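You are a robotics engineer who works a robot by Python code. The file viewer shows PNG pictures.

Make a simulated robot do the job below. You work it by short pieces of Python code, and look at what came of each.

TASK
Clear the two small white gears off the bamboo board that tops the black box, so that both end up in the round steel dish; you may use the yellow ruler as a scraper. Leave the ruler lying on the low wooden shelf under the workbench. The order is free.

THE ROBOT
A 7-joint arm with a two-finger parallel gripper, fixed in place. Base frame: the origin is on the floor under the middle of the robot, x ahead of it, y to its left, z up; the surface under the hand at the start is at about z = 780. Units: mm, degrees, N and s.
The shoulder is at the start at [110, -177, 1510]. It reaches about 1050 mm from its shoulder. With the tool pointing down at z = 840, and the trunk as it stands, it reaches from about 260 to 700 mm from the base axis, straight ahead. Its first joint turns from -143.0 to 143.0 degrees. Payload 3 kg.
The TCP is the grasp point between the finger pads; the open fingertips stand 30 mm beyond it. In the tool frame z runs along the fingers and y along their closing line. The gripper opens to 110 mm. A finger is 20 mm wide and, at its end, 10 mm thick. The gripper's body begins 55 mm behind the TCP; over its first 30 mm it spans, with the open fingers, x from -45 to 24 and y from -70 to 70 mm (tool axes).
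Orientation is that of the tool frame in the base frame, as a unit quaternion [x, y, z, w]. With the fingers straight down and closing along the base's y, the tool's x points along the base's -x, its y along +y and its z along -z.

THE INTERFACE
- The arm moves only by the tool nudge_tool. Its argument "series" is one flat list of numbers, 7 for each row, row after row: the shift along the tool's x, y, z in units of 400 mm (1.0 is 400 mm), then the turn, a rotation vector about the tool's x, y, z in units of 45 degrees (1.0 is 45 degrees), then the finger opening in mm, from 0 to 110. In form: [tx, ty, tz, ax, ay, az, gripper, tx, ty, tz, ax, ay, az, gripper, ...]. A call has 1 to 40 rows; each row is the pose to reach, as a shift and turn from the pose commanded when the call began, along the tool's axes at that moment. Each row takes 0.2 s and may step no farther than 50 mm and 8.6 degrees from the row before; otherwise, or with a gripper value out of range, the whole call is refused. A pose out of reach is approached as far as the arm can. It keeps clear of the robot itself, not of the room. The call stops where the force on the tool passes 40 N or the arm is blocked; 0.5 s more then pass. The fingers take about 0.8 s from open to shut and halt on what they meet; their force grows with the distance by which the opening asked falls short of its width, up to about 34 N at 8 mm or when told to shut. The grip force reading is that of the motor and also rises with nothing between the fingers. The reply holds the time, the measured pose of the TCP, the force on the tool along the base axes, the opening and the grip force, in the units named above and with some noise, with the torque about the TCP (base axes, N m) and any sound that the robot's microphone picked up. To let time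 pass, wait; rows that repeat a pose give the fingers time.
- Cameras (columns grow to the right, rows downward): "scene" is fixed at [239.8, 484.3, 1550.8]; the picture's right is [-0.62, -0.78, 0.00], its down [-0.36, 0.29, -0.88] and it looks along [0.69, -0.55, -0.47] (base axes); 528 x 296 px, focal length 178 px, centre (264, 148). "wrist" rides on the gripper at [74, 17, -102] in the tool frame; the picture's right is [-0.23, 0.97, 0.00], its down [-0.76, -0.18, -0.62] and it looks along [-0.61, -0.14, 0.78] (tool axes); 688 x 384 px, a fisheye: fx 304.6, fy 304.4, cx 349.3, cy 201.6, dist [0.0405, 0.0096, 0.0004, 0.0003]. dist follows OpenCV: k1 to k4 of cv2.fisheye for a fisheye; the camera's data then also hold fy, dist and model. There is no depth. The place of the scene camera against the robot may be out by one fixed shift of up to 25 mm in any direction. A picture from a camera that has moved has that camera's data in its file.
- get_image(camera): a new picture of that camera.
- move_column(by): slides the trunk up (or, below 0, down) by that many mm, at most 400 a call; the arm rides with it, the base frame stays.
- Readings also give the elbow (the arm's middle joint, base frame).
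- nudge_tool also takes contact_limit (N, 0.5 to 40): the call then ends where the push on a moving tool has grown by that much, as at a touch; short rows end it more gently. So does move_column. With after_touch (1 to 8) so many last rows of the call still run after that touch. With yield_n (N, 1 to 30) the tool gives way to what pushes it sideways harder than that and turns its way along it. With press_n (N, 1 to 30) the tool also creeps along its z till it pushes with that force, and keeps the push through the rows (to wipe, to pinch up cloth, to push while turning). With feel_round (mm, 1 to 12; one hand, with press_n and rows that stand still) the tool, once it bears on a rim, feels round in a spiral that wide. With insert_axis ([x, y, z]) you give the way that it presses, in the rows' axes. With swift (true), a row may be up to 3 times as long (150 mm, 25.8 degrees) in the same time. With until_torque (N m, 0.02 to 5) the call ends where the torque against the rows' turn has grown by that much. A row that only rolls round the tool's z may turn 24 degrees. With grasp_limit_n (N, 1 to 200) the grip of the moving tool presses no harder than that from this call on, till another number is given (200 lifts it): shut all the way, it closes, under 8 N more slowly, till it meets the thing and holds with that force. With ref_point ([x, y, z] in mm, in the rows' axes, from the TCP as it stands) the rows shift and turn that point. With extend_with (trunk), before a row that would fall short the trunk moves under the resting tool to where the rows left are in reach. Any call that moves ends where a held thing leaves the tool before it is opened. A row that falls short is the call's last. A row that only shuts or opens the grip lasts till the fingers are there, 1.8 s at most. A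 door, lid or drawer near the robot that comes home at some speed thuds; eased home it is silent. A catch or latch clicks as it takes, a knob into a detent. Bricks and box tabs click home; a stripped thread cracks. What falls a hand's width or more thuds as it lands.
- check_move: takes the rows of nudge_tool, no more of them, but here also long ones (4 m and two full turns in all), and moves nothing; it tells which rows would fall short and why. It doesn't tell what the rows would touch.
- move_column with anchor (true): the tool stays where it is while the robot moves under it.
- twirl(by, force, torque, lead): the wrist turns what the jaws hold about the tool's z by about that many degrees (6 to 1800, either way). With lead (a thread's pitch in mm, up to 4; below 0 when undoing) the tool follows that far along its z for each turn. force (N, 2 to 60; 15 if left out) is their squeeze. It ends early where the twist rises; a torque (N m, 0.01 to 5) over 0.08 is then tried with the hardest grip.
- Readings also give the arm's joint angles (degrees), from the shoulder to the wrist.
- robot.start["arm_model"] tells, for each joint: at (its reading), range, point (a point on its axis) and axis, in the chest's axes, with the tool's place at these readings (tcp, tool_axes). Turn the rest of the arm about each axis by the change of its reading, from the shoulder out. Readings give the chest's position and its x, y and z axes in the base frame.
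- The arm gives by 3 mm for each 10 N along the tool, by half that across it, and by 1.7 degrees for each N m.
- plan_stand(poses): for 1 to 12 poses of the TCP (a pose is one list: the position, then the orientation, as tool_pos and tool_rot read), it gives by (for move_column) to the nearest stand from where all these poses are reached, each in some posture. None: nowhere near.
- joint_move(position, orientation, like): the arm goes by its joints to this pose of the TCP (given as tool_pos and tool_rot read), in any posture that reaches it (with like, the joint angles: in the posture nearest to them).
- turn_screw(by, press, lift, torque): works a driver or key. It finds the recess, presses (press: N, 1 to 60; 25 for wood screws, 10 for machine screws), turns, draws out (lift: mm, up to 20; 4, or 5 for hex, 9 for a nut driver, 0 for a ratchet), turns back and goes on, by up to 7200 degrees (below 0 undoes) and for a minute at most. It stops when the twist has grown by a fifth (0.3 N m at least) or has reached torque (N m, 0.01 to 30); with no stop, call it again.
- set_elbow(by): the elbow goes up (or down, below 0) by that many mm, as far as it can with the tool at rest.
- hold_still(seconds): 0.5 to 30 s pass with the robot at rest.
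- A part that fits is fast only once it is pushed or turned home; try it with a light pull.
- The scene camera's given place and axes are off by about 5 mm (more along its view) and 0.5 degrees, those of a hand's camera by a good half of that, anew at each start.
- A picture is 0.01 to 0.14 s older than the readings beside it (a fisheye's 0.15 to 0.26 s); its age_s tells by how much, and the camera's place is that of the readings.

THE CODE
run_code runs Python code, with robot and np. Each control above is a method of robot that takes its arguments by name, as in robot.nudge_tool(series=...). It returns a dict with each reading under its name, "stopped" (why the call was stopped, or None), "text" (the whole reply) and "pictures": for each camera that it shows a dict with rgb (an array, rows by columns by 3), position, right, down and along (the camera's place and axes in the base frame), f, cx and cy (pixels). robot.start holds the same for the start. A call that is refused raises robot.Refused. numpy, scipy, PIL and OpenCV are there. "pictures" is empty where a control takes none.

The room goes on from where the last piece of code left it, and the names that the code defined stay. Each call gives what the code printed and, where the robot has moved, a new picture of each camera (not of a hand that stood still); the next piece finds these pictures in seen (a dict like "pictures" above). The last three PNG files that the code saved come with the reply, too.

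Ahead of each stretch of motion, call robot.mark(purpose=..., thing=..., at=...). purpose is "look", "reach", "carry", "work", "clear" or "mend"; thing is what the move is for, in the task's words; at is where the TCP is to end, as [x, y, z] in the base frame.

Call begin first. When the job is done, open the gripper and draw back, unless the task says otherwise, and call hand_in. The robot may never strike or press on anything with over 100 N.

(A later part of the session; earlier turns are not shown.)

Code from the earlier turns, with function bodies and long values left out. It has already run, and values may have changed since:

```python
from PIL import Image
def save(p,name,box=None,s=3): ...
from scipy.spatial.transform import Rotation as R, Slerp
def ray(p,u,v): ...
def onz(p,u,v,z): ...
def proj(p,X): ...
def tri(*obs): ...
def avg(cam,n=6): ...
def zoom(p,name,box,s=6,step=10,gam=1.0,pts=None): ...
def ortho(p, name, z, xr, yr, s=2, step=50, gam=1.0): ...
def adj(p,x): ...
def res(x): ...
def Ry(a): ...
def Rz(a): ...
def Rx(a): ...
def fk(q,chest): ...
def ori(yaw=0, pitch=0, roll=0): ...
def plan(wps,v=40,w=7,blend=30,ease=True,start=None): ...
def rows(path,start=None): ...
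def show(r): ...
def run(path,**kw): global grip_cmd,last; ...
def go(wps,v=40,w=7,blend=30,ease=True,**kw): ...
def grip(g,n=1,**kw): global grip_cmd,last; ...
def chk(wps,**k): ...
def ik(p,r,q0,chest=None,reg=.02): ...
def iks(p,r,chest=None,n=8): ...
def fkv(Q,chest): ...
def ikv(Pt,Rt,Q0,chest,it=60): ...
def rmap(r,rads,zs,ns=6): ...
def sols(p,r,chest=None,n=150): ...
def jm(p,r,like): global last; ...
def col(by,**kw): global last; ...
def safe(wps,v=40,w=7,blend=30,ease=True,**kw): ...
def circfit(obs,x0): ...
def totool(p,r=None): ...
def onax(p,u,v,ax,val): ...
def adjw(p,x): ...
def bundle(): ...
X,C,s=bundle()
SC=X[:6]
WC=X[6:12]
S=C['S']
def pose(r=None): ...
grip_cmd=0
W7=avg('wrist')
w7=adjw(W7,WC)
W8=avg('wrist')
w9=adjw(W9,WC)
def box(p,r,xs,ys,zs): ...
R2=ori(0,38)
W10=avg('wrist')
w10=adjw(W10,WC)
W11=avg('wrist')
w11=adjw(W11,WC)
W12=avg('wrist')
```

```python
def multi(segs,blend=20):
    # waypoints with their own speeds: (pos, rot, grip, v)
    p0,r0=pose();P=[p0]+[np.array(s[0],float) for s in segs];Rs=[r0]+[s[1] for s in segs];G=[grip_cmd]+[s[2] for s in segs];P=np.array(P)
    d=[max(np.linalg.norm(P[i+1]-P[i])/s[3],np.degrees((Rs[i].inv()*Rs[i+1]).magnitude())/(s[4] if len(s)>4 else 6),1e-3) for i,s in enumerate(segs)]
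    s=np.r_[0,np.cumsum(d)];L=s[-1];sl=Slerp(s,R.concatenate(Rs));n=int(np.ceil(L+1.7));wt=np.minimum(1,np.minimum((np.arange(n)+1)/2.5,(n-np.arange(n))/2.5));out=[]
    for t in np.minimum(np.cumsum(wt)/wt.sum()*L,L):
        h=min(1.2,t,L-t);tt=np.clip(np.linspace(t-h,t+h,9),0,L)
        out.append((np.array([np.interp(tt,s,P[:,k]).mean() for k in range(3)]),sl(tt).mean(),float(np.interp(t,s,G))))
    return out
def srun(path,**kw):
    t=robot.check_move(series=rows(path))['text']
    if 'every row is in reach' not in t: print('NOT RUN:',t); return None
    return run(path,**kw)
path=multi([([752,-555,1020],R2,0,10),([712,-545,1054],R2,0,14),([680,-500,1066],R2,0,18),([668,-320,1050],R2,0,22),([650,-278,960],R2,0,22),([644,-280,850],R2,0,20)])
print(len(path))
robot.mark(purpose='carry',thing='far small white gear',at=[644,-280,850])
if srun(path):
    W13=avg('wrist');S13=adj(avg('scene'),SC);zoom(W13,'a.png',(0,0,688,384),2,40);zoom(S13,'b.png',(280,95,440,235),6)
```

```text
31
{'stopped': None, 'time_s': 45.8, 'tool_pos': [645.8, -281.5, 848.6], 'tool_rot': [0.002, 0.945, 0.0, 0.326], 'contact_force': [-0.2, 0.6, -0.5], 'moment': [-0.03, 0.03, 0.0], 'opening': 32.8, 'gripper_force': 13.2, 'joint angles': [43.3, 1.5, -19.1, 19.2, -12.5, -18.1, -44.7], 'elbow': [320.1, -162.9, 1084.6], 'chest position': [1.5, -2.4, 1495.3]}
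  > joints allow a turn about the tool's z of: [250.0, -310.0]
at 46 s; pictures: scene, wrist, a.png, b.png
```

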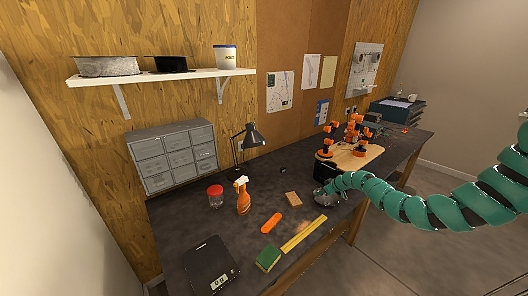

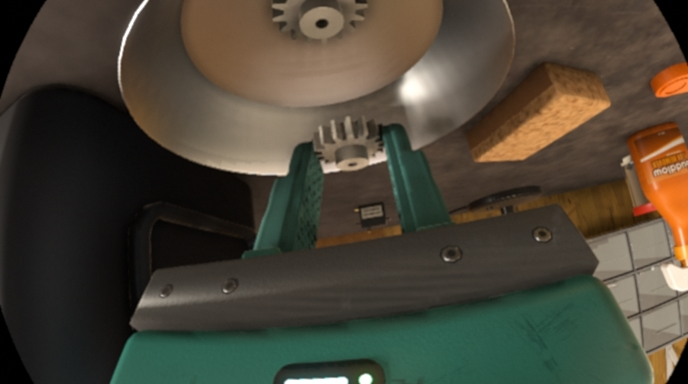

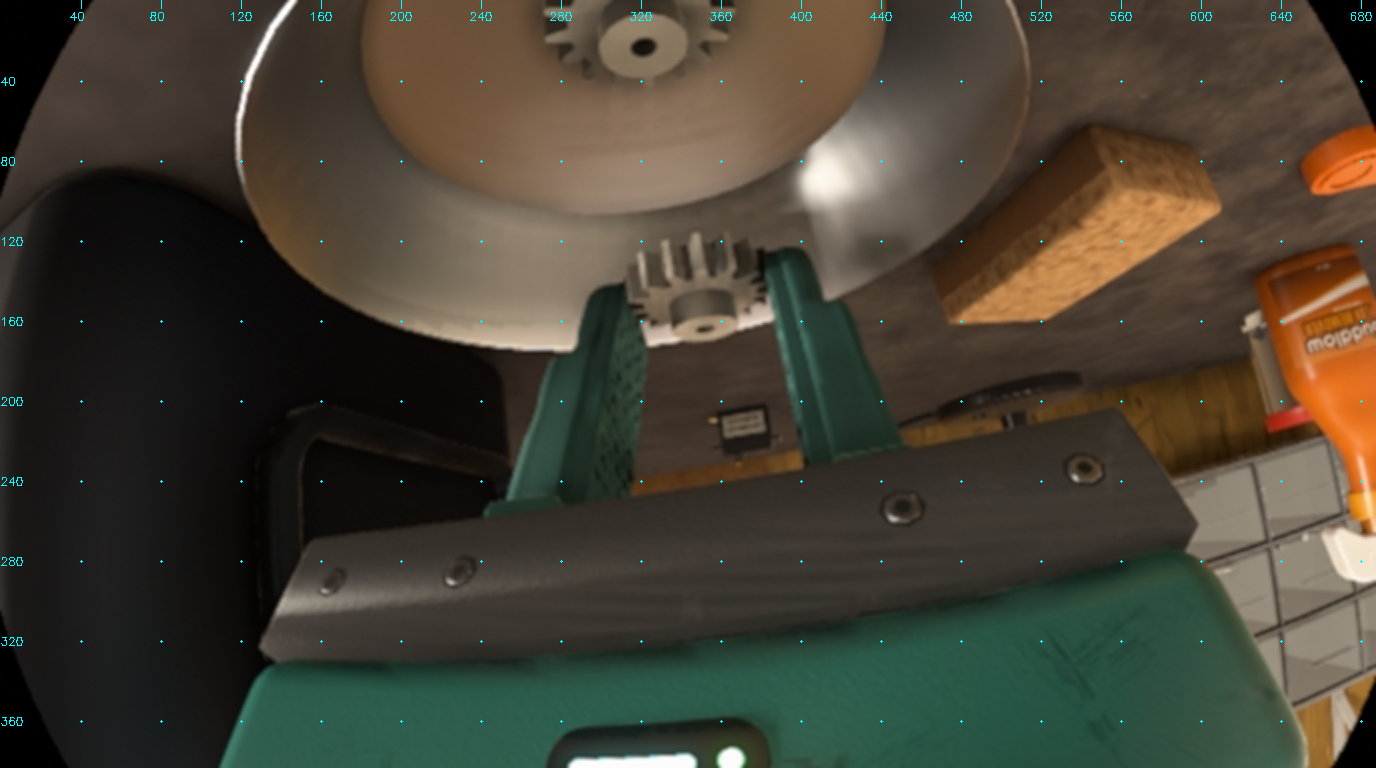

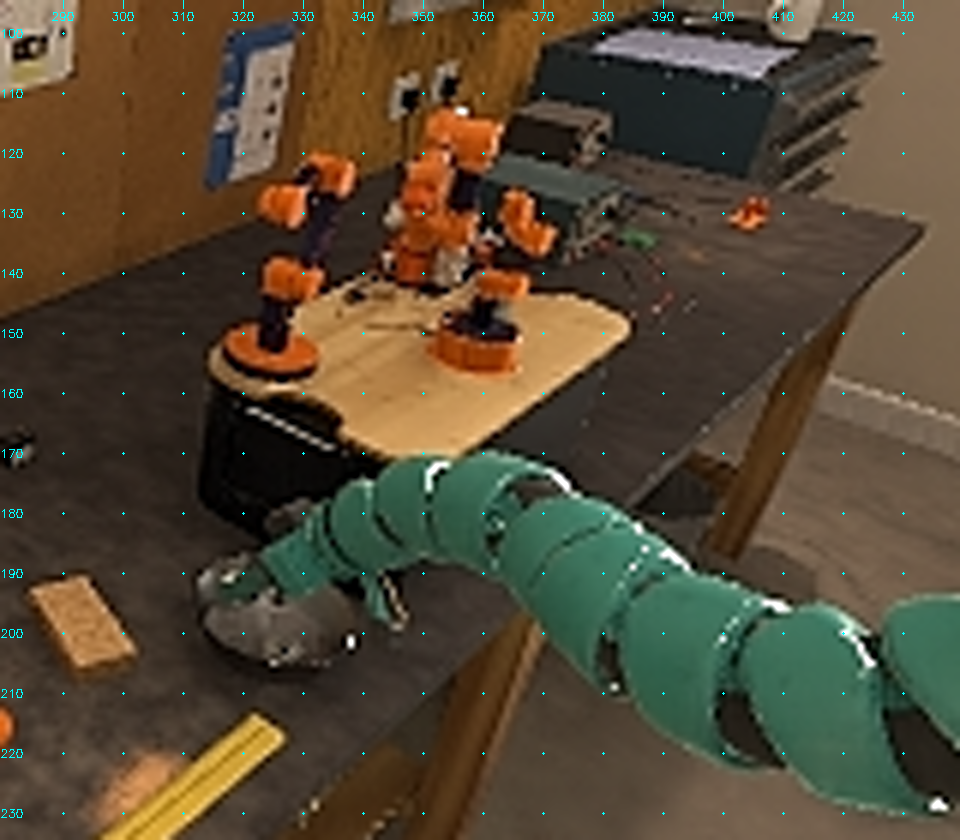

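```python
w13=adjw(W13,WC);print(onz(w13,321,22.5,800),onz(w13,300,106,784))
robot.mark(purpose='carry',thing='far small white gear',at=[641,-281,814])
safe([([641,-281,812],R2,0)],v=6,contact_limit=3)
```

```text
[ 605.1 -276.9  800. ] [ 681.1 -308.6  784. ]
{'stopped': None, 'time_s': 48.0, 'tool_pos': [640.3, -278.7, 814.2], 'tool_rot': [0.002, 0.945, 0.0, 0.326], 'contact_force': [-0.4, 0.0, 0.6], 'moment': [-0.01, 0.02, -0.04], 'opening': 32.8, 'gripper_force': 12.3, 'joint angles': [45.2, 1.9, -17.3, 16.9, -8.7, -15.6, -45.3], 'elbow': [315.5, -178.0, 1068.3], 'chest position': [1.5, -2.4, 1495.3]}
  > joints allow a turn about the tool's z of: [300.0, -320.0]
at 48 s; pictures: scene, wrist
```

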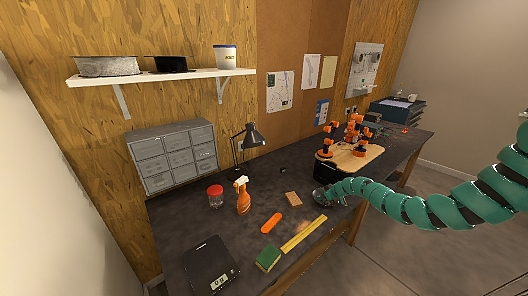

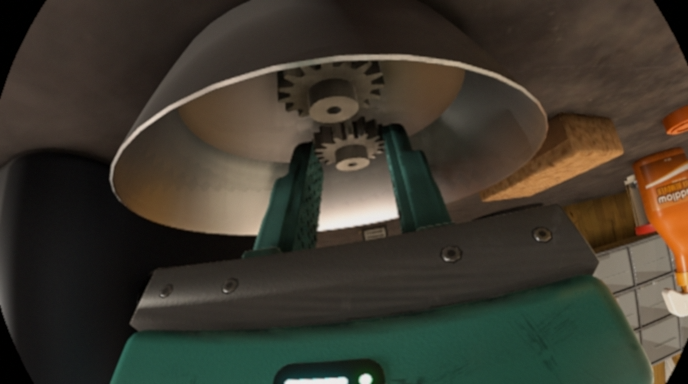

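```python
w8=adjw(W8,WC);zoom(W8,'a.png',(480,0,688,90),6,10);zoom(W7,'b.png',(440,0,688,60),5,10)
print('ruler',[onz(S,*u,785) for u in[(279.6,248),(285,254),(327.5,217.5),(322,213)]])
print('edge',onz(S,310,248,782),onz(S,345,215,782))
print('leg',onz(S,351,246.3,0),onz(S,345,242,0))
for z in(150,200,250,300): print(z,onz(S,283,293,z),onz(S,345,229.5,z),onz(S,345,218.5,z),onz(S,274,283,z))
a=ortho(w8,None,785,(460,660),(-300,150),2,50,.8);b=ortho(w7,None,785,(460,660),(-300,150),2,50,.8);c=ortho(S,None,785,(460,660),(-300,150),2,50,.8)
Image.fromarray(np.vstack([a,b,c])).save('c.png')
print(onz(w8,60,42,782),onz(w7,50,38,782),onz(C['W2'],60,74,782))
```

```text
ruler [array([572.7, 119. , 785. ]), array([538.4, 118.9, 785. ]), array([ 539.6, -195.4,  785. ]), array([ 575.9, -197.8,  785. ])]
edge [489.8  10.1 782. ] [ 492.1 -287.3  782. ]
leg [ 531.4 -777.     0. ] [ 587.8 -773.1    0. ]
150 [613.3  11.2 150. ] [ 618.2 -764.9  150. ] [ 683.5 -878.6  150. ] [694.1  19.8 150. ]
200 [599.6  28.  200. ] [ 604.4 -720.4  200. ] [ 667.4 -830.1  200. ] [677.6  36.3 200. ]
250 [586.   44.8 250. ] [ 590.6 -676.   250. ] [ 651.2 -781.6  250. ] [661.1  52.7 250. ]
300 [572.4  61.6 300. ] [ 576.8 -631.6  300. ] [ 635.1 -733.1  300. ] [644.6  69.2 300. ]
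[ 496.  -406.9  782. ] [ 505.4 -423.8  782. ] [ 510.1 -689.1  782. ]
at 48 s; pictures: a.png, b.png, c.png
```

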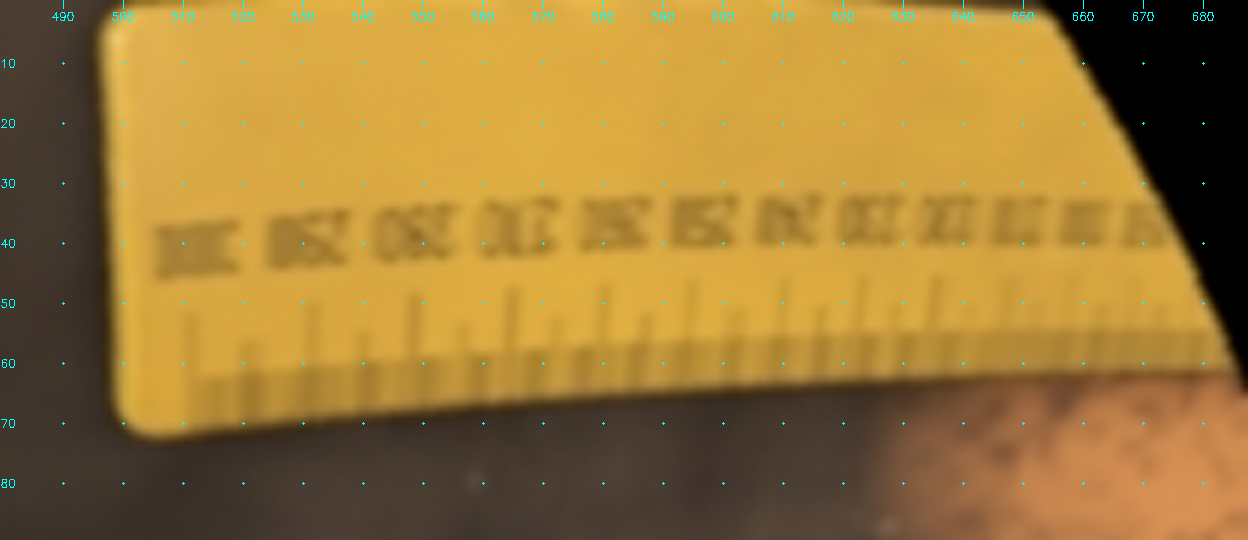

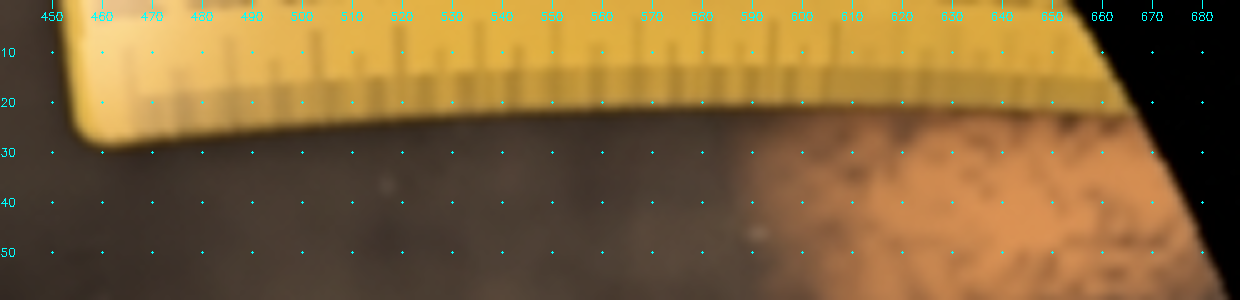

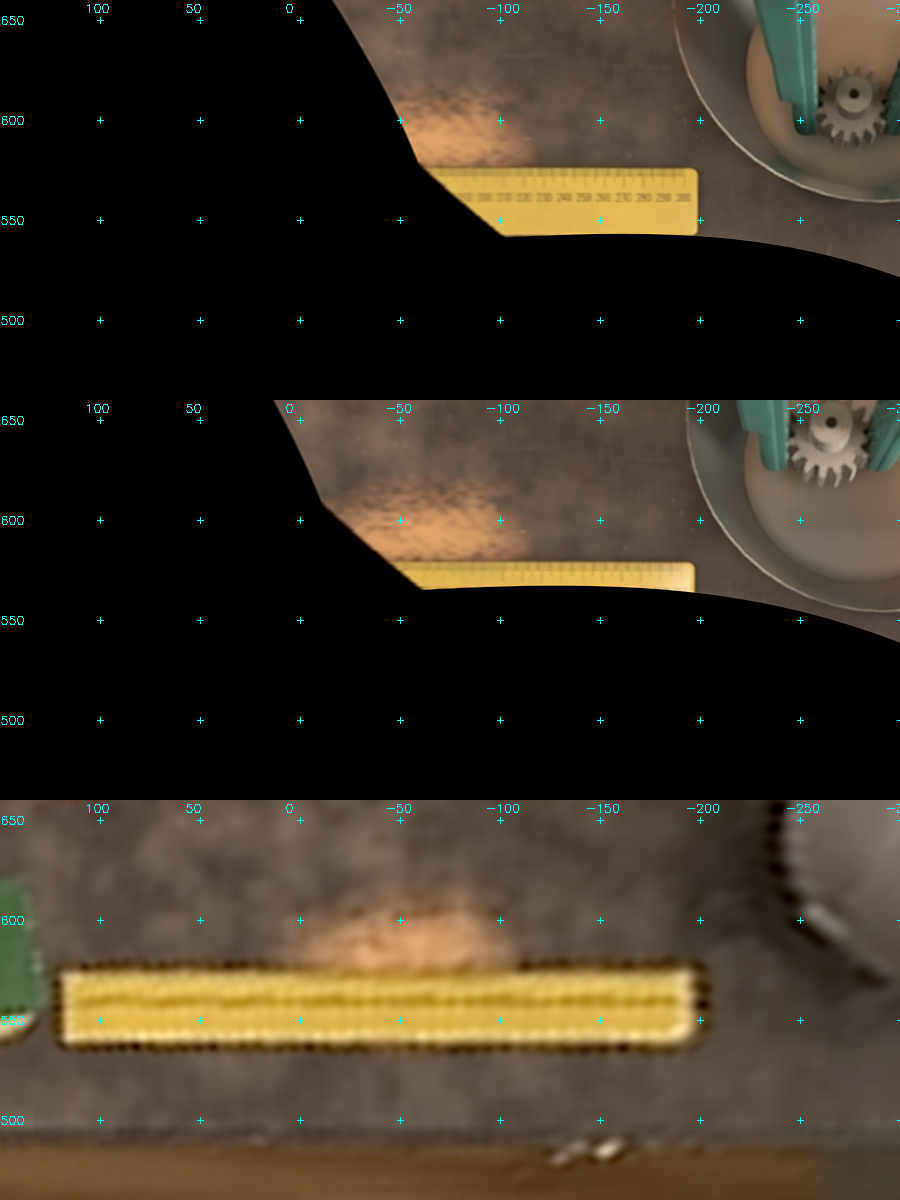

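```python
RR=ori(90)
def mk(): return multi([([628,-278,890],ori(0,33),50,15),([580,-130,915],ori(65,6),58,25,7),([560.5,-42,862],RR,60,18,6)])
t=robot.check_move(series=rows(mk()))['text'];print(t,len(mk()))
if 'every row' in t:
    robot.mark(purpose='clear',thing='far small white gear',at=[628,-278,890])
    grip(50)
    robot.mark(purpose='reach',thing='yellow ruler',at=[560.5,-42,862])
    srun(mk())
    W14=avg('wrist');S14=adj(avg('scene'),SC);zoom(W14,'a.png',(0,0,688,384),2,40);zoom(S14,'b.png',(260,95,440,275),5)
    ortho(adjw(W14,WC),'c.png',785,(460,660),(-200,200),3,50,.8)
```

```text
every row is in reach 23
{'stopped': None, 'time_s': 48.6, 'tool_pos': [640.3, -279.1, 814.2], 'tool_rot': [-0.002, 0.946, 0.002, 0.325], 'contact_force': [0.2, -0.2, 0.4], 'moment': [-0.04, 0.02, 0.0], 'opening': 49.6, 'gripper_force': 0.1, 'joint angles': [45.2, 2.0, -17.2, 16.9, -8.1, -15.8, -45.9], 'elbow': [312.8, -176.6, 1069.0], 'chest position': [1.5, -2.4, 1495.3]}
  > mean force: [-0.09, -0.14, 0.32]
  > joints allow a turn about the tool's z of: [300.0, -320.0]
{'stopped': None, 'time_s': 53.6, 'tool_pos': [562.0, -41.7, 861.8], 'tool_rot': [-0.705, 0.709, 0.0, -0.002], 'contact_force': [-0.3, 0.3, -0.7], 'moment': [0.01, 0.03, 0.0], 'opening': 58.8, 'gripper_force': 0.1, 'joint angles': [-3.0, 6.3, -12.5, 20.7, -24.3, -34.1, -83.6], 'elbow': [341.3, -63.3, 1109.0], 'chest position': [1.9, -1.3, 1496.1]}
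  > joints allow a turn about the tool's z of: [260.0, -110.0]
at 54 s; pictures: scene, wrist, a.png, b.png, c.png
```

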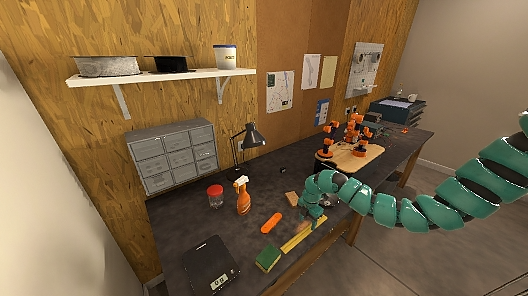

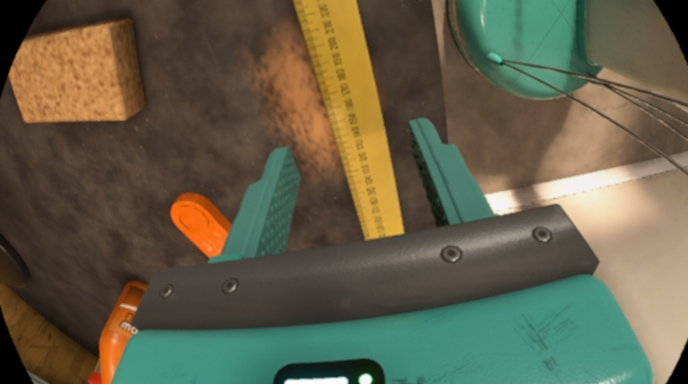

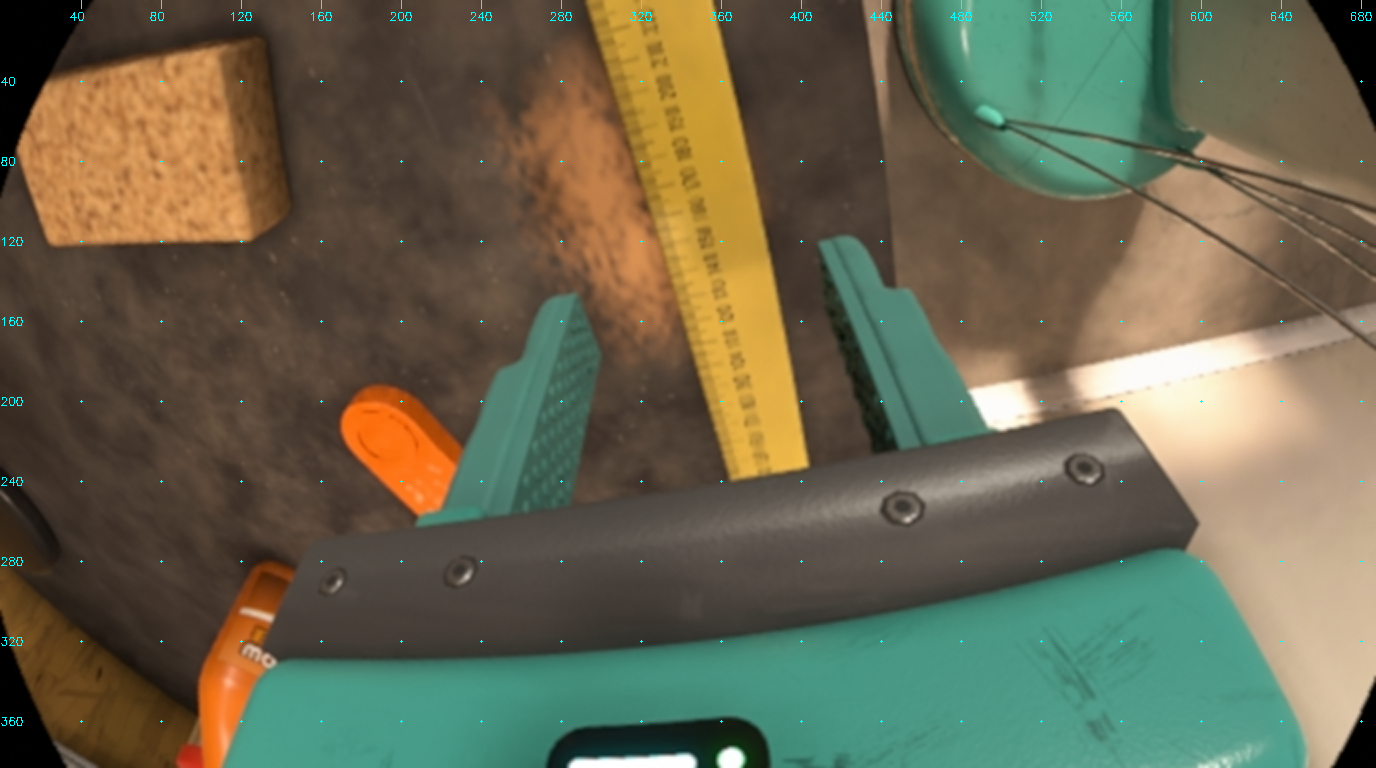

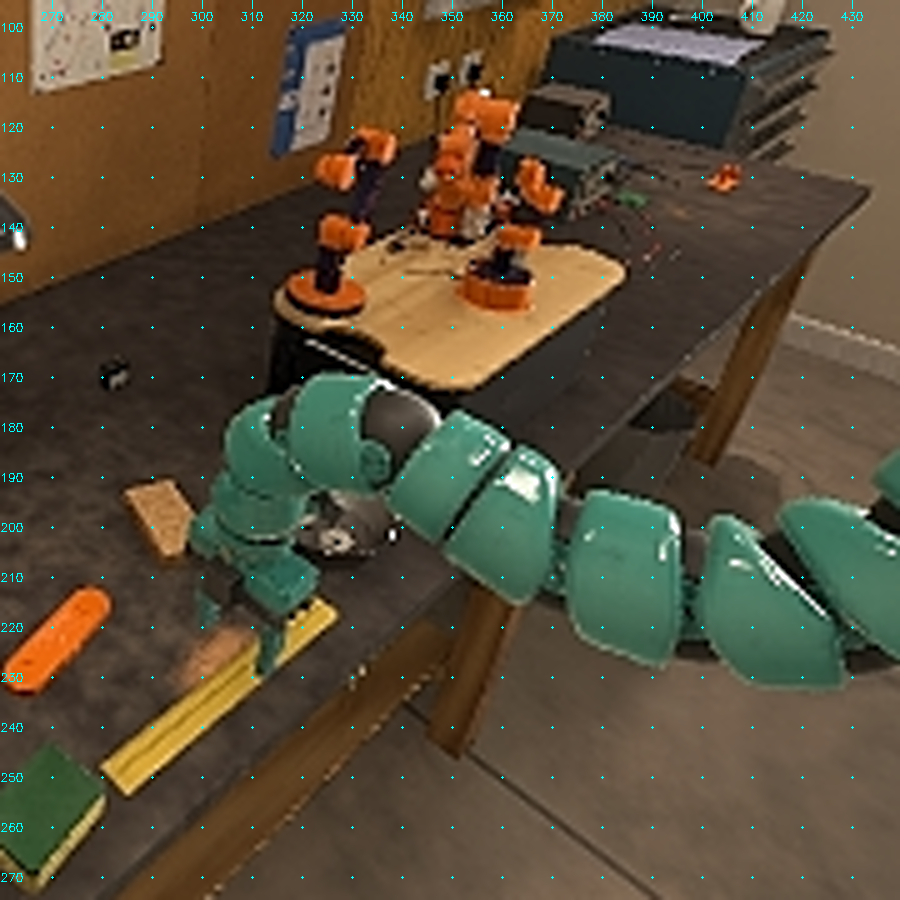

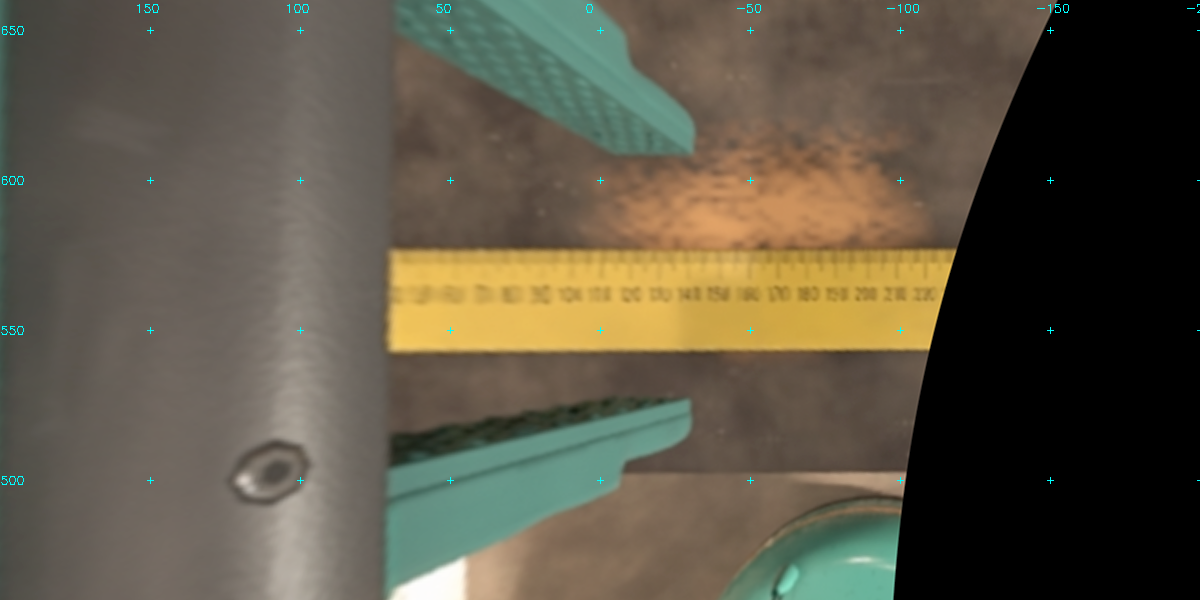

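```python
robot.mark(purpose='reach',thing='yellow ruler',at=[560,-41,811])
safe([([560.5,-41,805],RR,50)],v=8,contact_limit=3)
W15=avg('wrist');zoom(W15,'a.png',(250,70,500,250),5,10)
```

```text
{'stopped': "stopped in row 9: the force on the tool changed by as much as was asked; the commanded pose now lies on the row's line, as far along as the tool got", 'time_s': 56.6, 'tool_pos': [562.1, -41.8, 809.3], 'tool_rot': [-0.706, 0.708, -0.002, -0.001], 'contact_force': [0.8, 0.2, 0.3], 'moment': [0.0, 0.04, -0.04], 'opening': 49.4, 'gripper_force': 0.0, 'joint angles': [-0.5, 6.8, -11.7, 17.0, -22.2, -30.1, -80.8], 'elbow': [348.9, -73.9, 1095.1], 'chest position': [1.9, -1.4, 1496.0]}
  > joints allow a turn about the tool's z of: [250.0, -100.0]
  > stopped in row 9: the force on the tool changed by as much as was asked; the commanded pose now lies on the row's line, as far along as the tool got
at 57 s; pictures: scene, wrist, a.png
```

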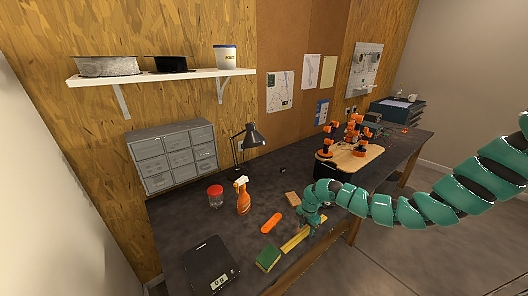

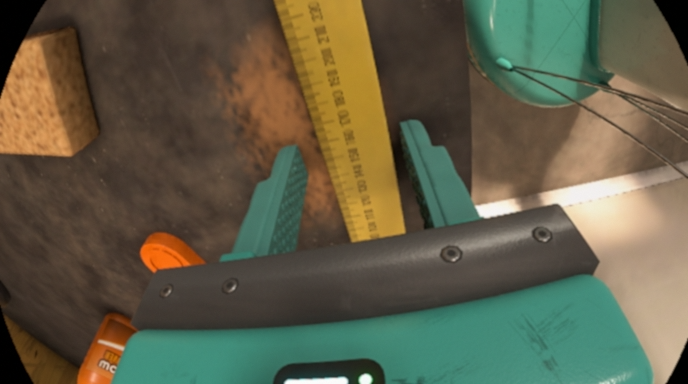

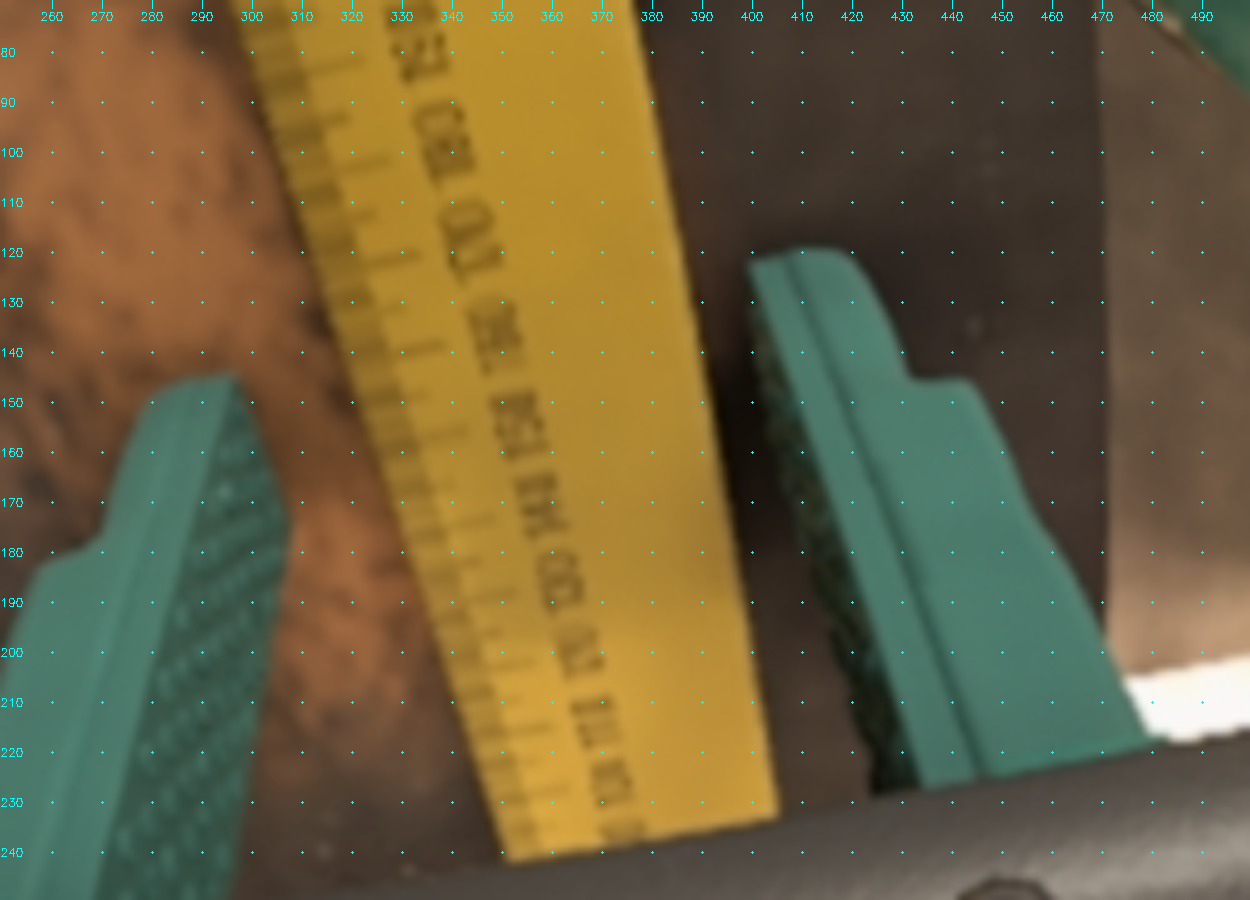

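```python
last=robot.nudge_tool(series=[0,1.5/400,.4/400,0,0,0,46, 0,1.5/400,.4/400,0,0,0,0],grasp_limit_n=22);grip_cmd=0;show(last)
W16=avg('wrist');zoom(W16,'a.png',(250,70,500,250),5,10)
w14=adjw(W14,WC);w15=adjw(W15,WC)
for z in(100,200,300,400): print(z,'base front',onz(w14,447,5,z),'wire foot',onz(w14,495,58,z),'side',onz(w14,540,99,z),'col',onz(w14,586,50,z))
print(tri((w14,494,57.5),(w15,504,64)))
print('bench edge',onz(w15,470,100,780),onz(w15,471,190,780),onz(w14,440,60,780))
zoom(W14,'b.png',(420,0,688,200),5,20,.8)
```

```text
{'stopped': 'stopped in row 2: the force on the tool passed its limit at 51 N (the readings are from after the stop); the commanded pose is now the measured one', 'time_s': 57.7, 'tool_pos': [559.1, -43.5, 809.1], 'tool_rot': [0.708, -0.706, -0.001, 0.0], 'contact_force': [0.5, -0.7, 0.1], 'moment': [0.03, 0.01, -0.02], 'opening': 37.3, 'gripper_force': 0.0, 'joint angles': [-0.4, 6.7, -11.7, 17.2, -22.0, -30.2, -81.5], 'elbow': [348.9, -73.8, 1093.1], 'chest position': [1.8, -1.4, 1496.1]}
  > joints allow a turn about the tool's z of: [250.0, -100.0]
  > stops so far: 1, the hardest at 51 N
  > stopped in row 2: the force on the tool passed its limit at 51 N (the readings are from after the stop); the commanded pose is now the measured one
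100 base front [287.2 -31.8 100. ] wire foot [156.3 138.7 100. ] side [ -8.1 294.2 100. ] col [-183.5  140.   100. ]
200 base front [317.3 -41.5 200. ] wire foot [201.6 109.4 200. ] side [ 56.1 247.  200. ] col [-99.  110.6 200. ]
300 base front [347.5 -51.1 300. ] wire foot [246.9  80.1 300. ] side [120.4 199.7 300. ] col [-14.5  81.1 300. ]
400 base front [377.7 -60.7 400. ] wire foot [292.2  50.8 400. ] side [184.7 152.4 400. ] col [ 70.1  51.7 400. ]
(array([222.7,  96.5, 239.9]), [0.5, 0.5])
bench edge [500.4 -56.3 780. ] [500.4  -1.5 780. ] [500.9 -64.4 780. ]
at 58 s; hardest force stop 51 N; pictures: scene, wrist, a.png, b.png
```

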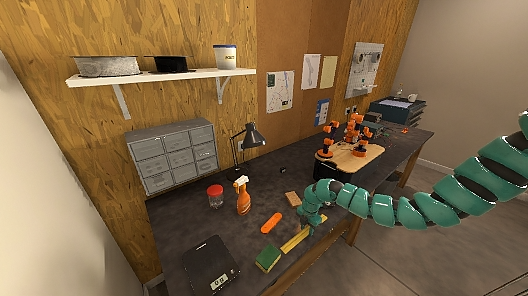

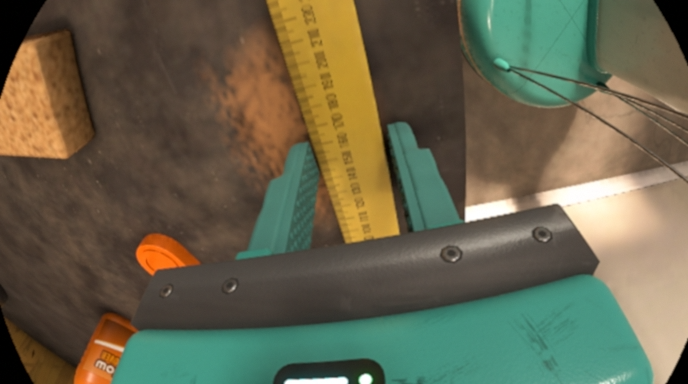

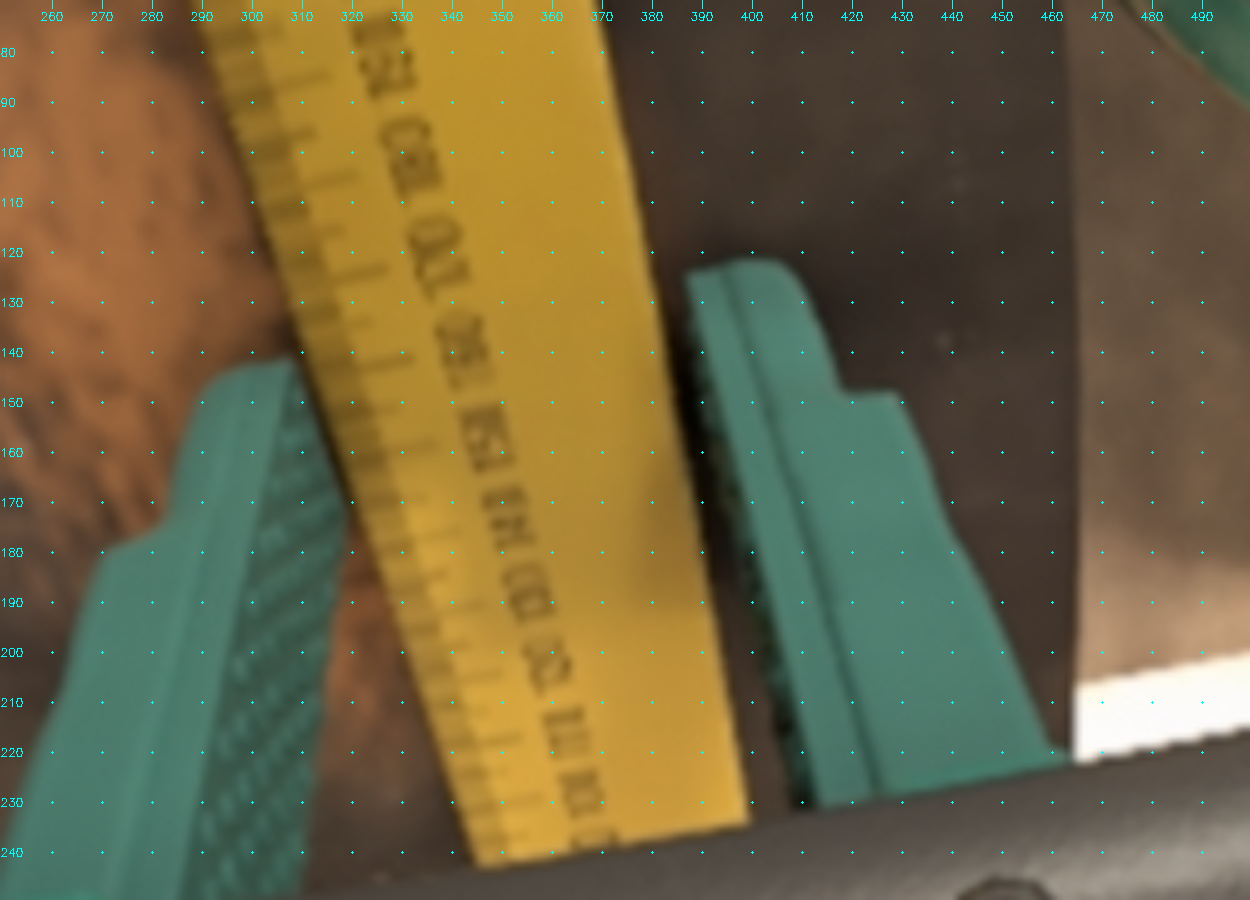

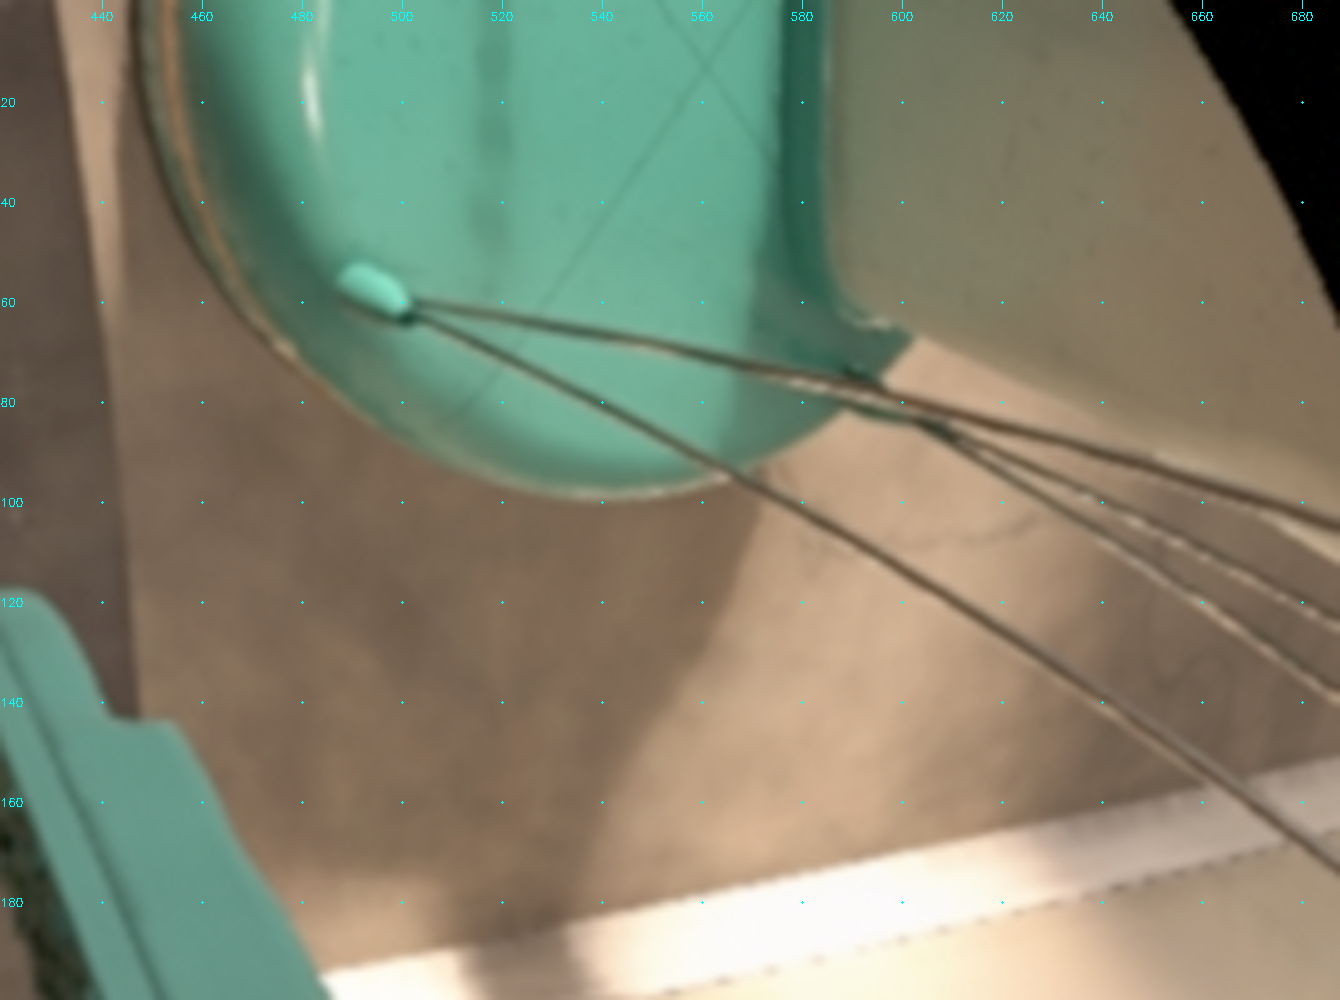

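```python
grip(26,2)
W16=avg('wrist');zoom(W16,'a.png',(250,70,500,250),5,10)
```

```text
{'stopped': None, 'time_s': 58.7, 'tool_pos': [558.9, -43.5, 809.5], 'tool_rot': [0.708, -0.706, 0.0, -0.001], 'contact_force': [0.2, 0.0, 1.0], 'moment': [0.14, 0.03, -0.05], 'opening': 32.7, 'gripper_force': 19.8, 'joint angles': [-0.6, 6.6, -11.7, 17.3, -22.1, -30.2, -81.5], 'elbow': [345.0, -73.9, 1090.9], 'chest position': [1.7, -1.4, 1496.1]}
  > mean force: [0.17, -0.01, 0.41]
  > joints allow a turn about the tool's z of: [250.0, -100.0]
  > stops so far: 1, the hardest at 51 N
at 59 s; pictures: scene, wrist, a.png
```

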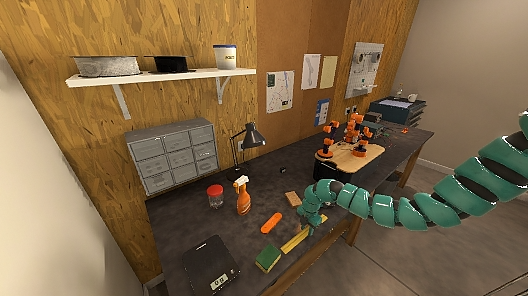

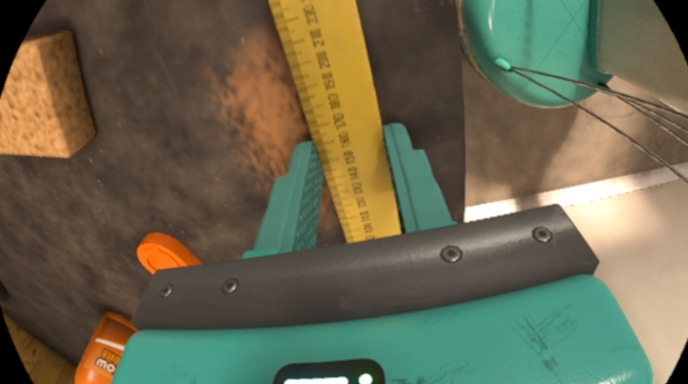

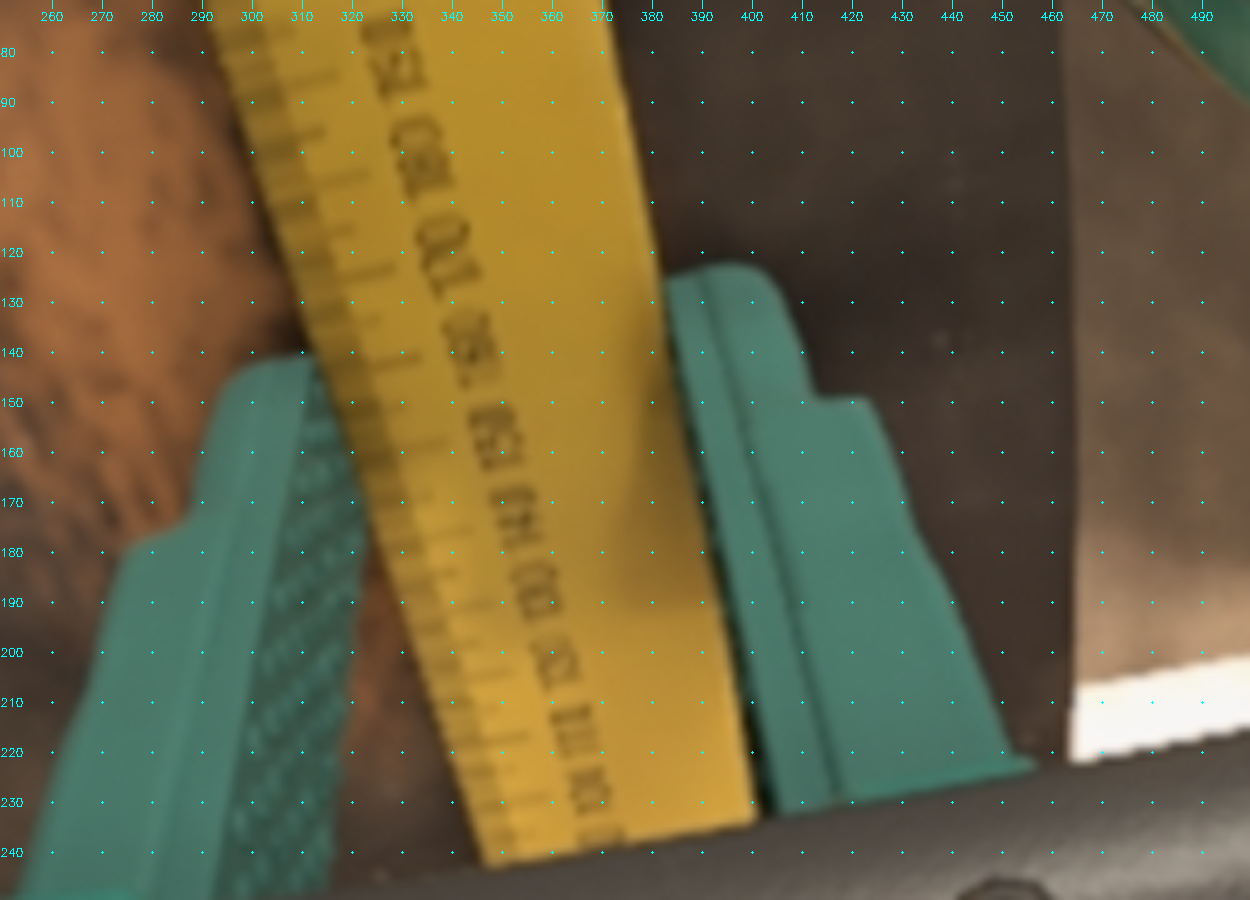

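```python
ch=np.array(last['chest position'])
for p in([400,-50,860],[400,-250,860],[400,-350,860],[400,-450,860],[380,-450,860],[400,-350,890],[400,-450,890],[400,-520,880],[400,50,860]):
    Q,m=sols(p,RR,ch,300);k=(Q[:,5]<5)&(np.abs(Q[:,4])<110)&(Q[:,3]>0);Q=Q[k];m=m[k]
    print(p,robot.check_move(series=rows(multi([([555,-45,870],RR,0,12),([440,-80,p[2]],RR,0,25),(p,RR,0,25)])))['text'][:150])
    for j3 in(-30,-20,-10,0,10,20):
        if len(Q):
            i=np.argmin(np.abs(Q[:,2]-j3));P,M=fk(Q[i],ch);print('    ',Q[i],'margin %.0f maxx %.0f'%(m[i],P[:,0].max()))
```

```text
[400, -50, 860] every row is in reach
     [  -5.1   -3.4  -29.7   28.3  -57.9  -30.6 -104.8] margin 13 maxx 400
     [-13.   -2.8 -21.5  29.6 -43.6 -34.1 -96.4] margin 15 maxx 400
     [-19.1  -2.8 -12.   30.6 -25.5 -37.  -84.3] margin 6 maxx 400
     [-22.9  -3.   -1.7  31.   -3.8 -38.4 -69.2] margin 2 maxx 400
     [-26.3  -2.9   8.6  30.8  18.6 -37.7 -53.6] margin 4 maxx 400
     [-33.1  -2.8  20.5  29.7  41.8 -34.5 -37.9] margin 14 maxx 400
[400, -250, 860] every row is in reach
     [  30.1   -4.1  -29.7   29.4  -57.4  -30.7 -143.5] margin 13 maxx 400
     [  22.8   -3.7  -21.6   30.5  -43.5  -34.2 -134.8] margin 14 maxx 400
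     [  16.9   -3.8  -10.7   31.5  -22.8  -37.4 -120.3] margin 5 maxx 400
     [ 13.4  -4.    3.6  31.8   7.8 -38.3 -98.6] margin 2 maxx 400
     [ 11.1  -3.8  11.3  31.5  23.9 -37.2 -87.1] margin 5 maxx 400
     [  7.9  -3.7  18.   30.9  36.8 -35.4 -78. ] margin 11 maxx 400
[400, -350, 860] every row is in reach
     [  49.8   -2.3  -27.6   27.3  -54.9  -31.4 -155.6] margin 16 maxx 400
     [  41.7   -1.7  -19.5   28.6  -40.2  -34.6 -147.4] margin 13 maxx 400
     [  35.1   -1.6   -9.7   29.6  -20.9  -37.3 -134.9] margin 5 maxx 400
     [  27.6   -1.7    7.3   29.8   15.8  -37.7 -110. ] margin 4 maxx 400
     [  26.1   -1.6   10.3   29.6   22.1  -37.2 -105.8] margin 5 maxx 400
     [ 19.1  -1.7  20.3  28.5  41.7 -34.4 -93.2] margin 14 maxx 400
[400, -450, 860] every row is in reach
     [  78.3   -0.7  -32.4   21.5  -64.9  -28.7 -164.7] margin 7 maxx 400
     [  60.2    1.5  -19.8   24.7  -40.4  -33.8 -156. ] margin 16 maxx 400
     [  51.3    1.9  -10.7   26.   -22.6  -36.2 -146.6] margin 8 maxx 400
     [  42.9    1.9    0.3   26.5    0.7  -37.3 -132.7] margin 5 maxx 400
     [  35.5    1.9   10.1   26.    21.3  -36.3 -120.4] margin 8 maxx 400
     [  22.3    1.2   23.    24.1   46.5  -32.7 -107.6] margin 19 maxx 400
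[380, -450, 860] every row is in reach
     [  74.2   -0.7  -30.2   23.4  -60.3  -29.9 -167.4] margin 5 maxx 380
     [  60.2    0.7  -19.2   25.8  -39.5  -34.2 -158.6] margin 13 maxx 380
     [  51.4    1.    -9.2   27.   -19.6  -36.7 -147.4] margin 7 maxx 380
     [  47.1    1.1   -2.9   27.3   -6.3  -37.5 -139.2] margin 5 maxx 380
     [  38.6    1.     9.6   27.    20.5  -36.7 -122.5] margin 7 maxx 380
     [  28.9    0.7   20.4   25.6   41.8  -33.8 -110.6] margin 16 maxx 380
[400, -350, 890] every row is in reach
     [  45.8   -1.8  -29.8   28.9  -60.1  -32.6 -158. ] margin 12 maxx 400
     [  36.8   -1.4  -18.4   30.6  -40.   -37.2 -146.9] margin 5 maxx 400
     [  33.7   -1.5  -12.2   31.2  -27.5  -39.  -139. ] margin 0 maxx 400
     [  33.7   -1.5  -12.2   31.2  -27.5  -39.  -139. ] margin 0 maxx 400
     [  27.8   -1.5   12.2   31.2   27.5  -39.  -102.5] margin 0 maxx 400
     [ 23.6  -1.4  20.1  30.4  43.3 -36.6 -92.6] margin 7 maxx 400
[400, -450, 890] every row is in reach
     [  68.5    0.5  -30.4   24.4  -61.2  -31.7 -165. ] margin 7 maxx 400
     [  54.5    1.8  -17.7   26.9  -37.8  -36.6 -155.3] margin 7 maxx 400
     [  48.2    1.9   -9.2   27.9  -20.4  -38.7 -145.6] margin 1 maxx 400
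     [  38.8    1.9    8.    27.9   17.9  -38.9 -122.2] margin 0 maxx 400
     [  38.8    1.9    8.    27.9   17.9  -38.9 -122.2] margin 0 maxx 400
     [  29.2    1.7   20.6   26.5   43.2  -35.6 -108.3] margin 10 maxx 400
[400, -520, 880] every row is in reach
     [  84.6    2.8  -30.    19.3  -59.   -30.6 -163.4] margin 9 maxx 400
     [  69.     4.4  -19.6   22.3  -39.2  -34.2 -158.4] margin 14 maxx 400
     [  54.8    5.    -6.    24.1  -12.5  -37.  -146.2] margin 6 maxx 400
     [  53.     5.    -3.9   24.2   -8.1  -37.2 -143.9] margin 5 maxx 400
     [  38.7    4.9   12.1   23.5   24.8  -36.1 -127. ] margin 9 maxx 400
     [  29.9    4.4   20.    22.2   39.7  -34.1 -120.7] margin 15 maxx 400
[400, 50, 860] every row is in reach
     [ -9.9  -1.6 -31.1  24.4 -61.8 -29.6 -86.9] margin 10 maxx 400
     [-23.4  -0.2 -20.1  26.7 -41.3 -34.1 -77.7] margin 15 maxx 400
     [-31.9   0.1  -9.8  27.9 -21.  -36.9 -65.7] margin 6 maxx 400
     [-37.7   0.1  -0.2  28.3  -0.3 -37.8 -52.4] margin 3 maxx 400
     [-43.6   0.1   9.7  27.9  20.8 -36.9 -38.8] margin 6 maxx 400
     [-52.   -0.2  19.8  26.8  40.9 -34.2 -26.9] margin 14 maxx 400
at 59 s; pictures: scene, wrist
```

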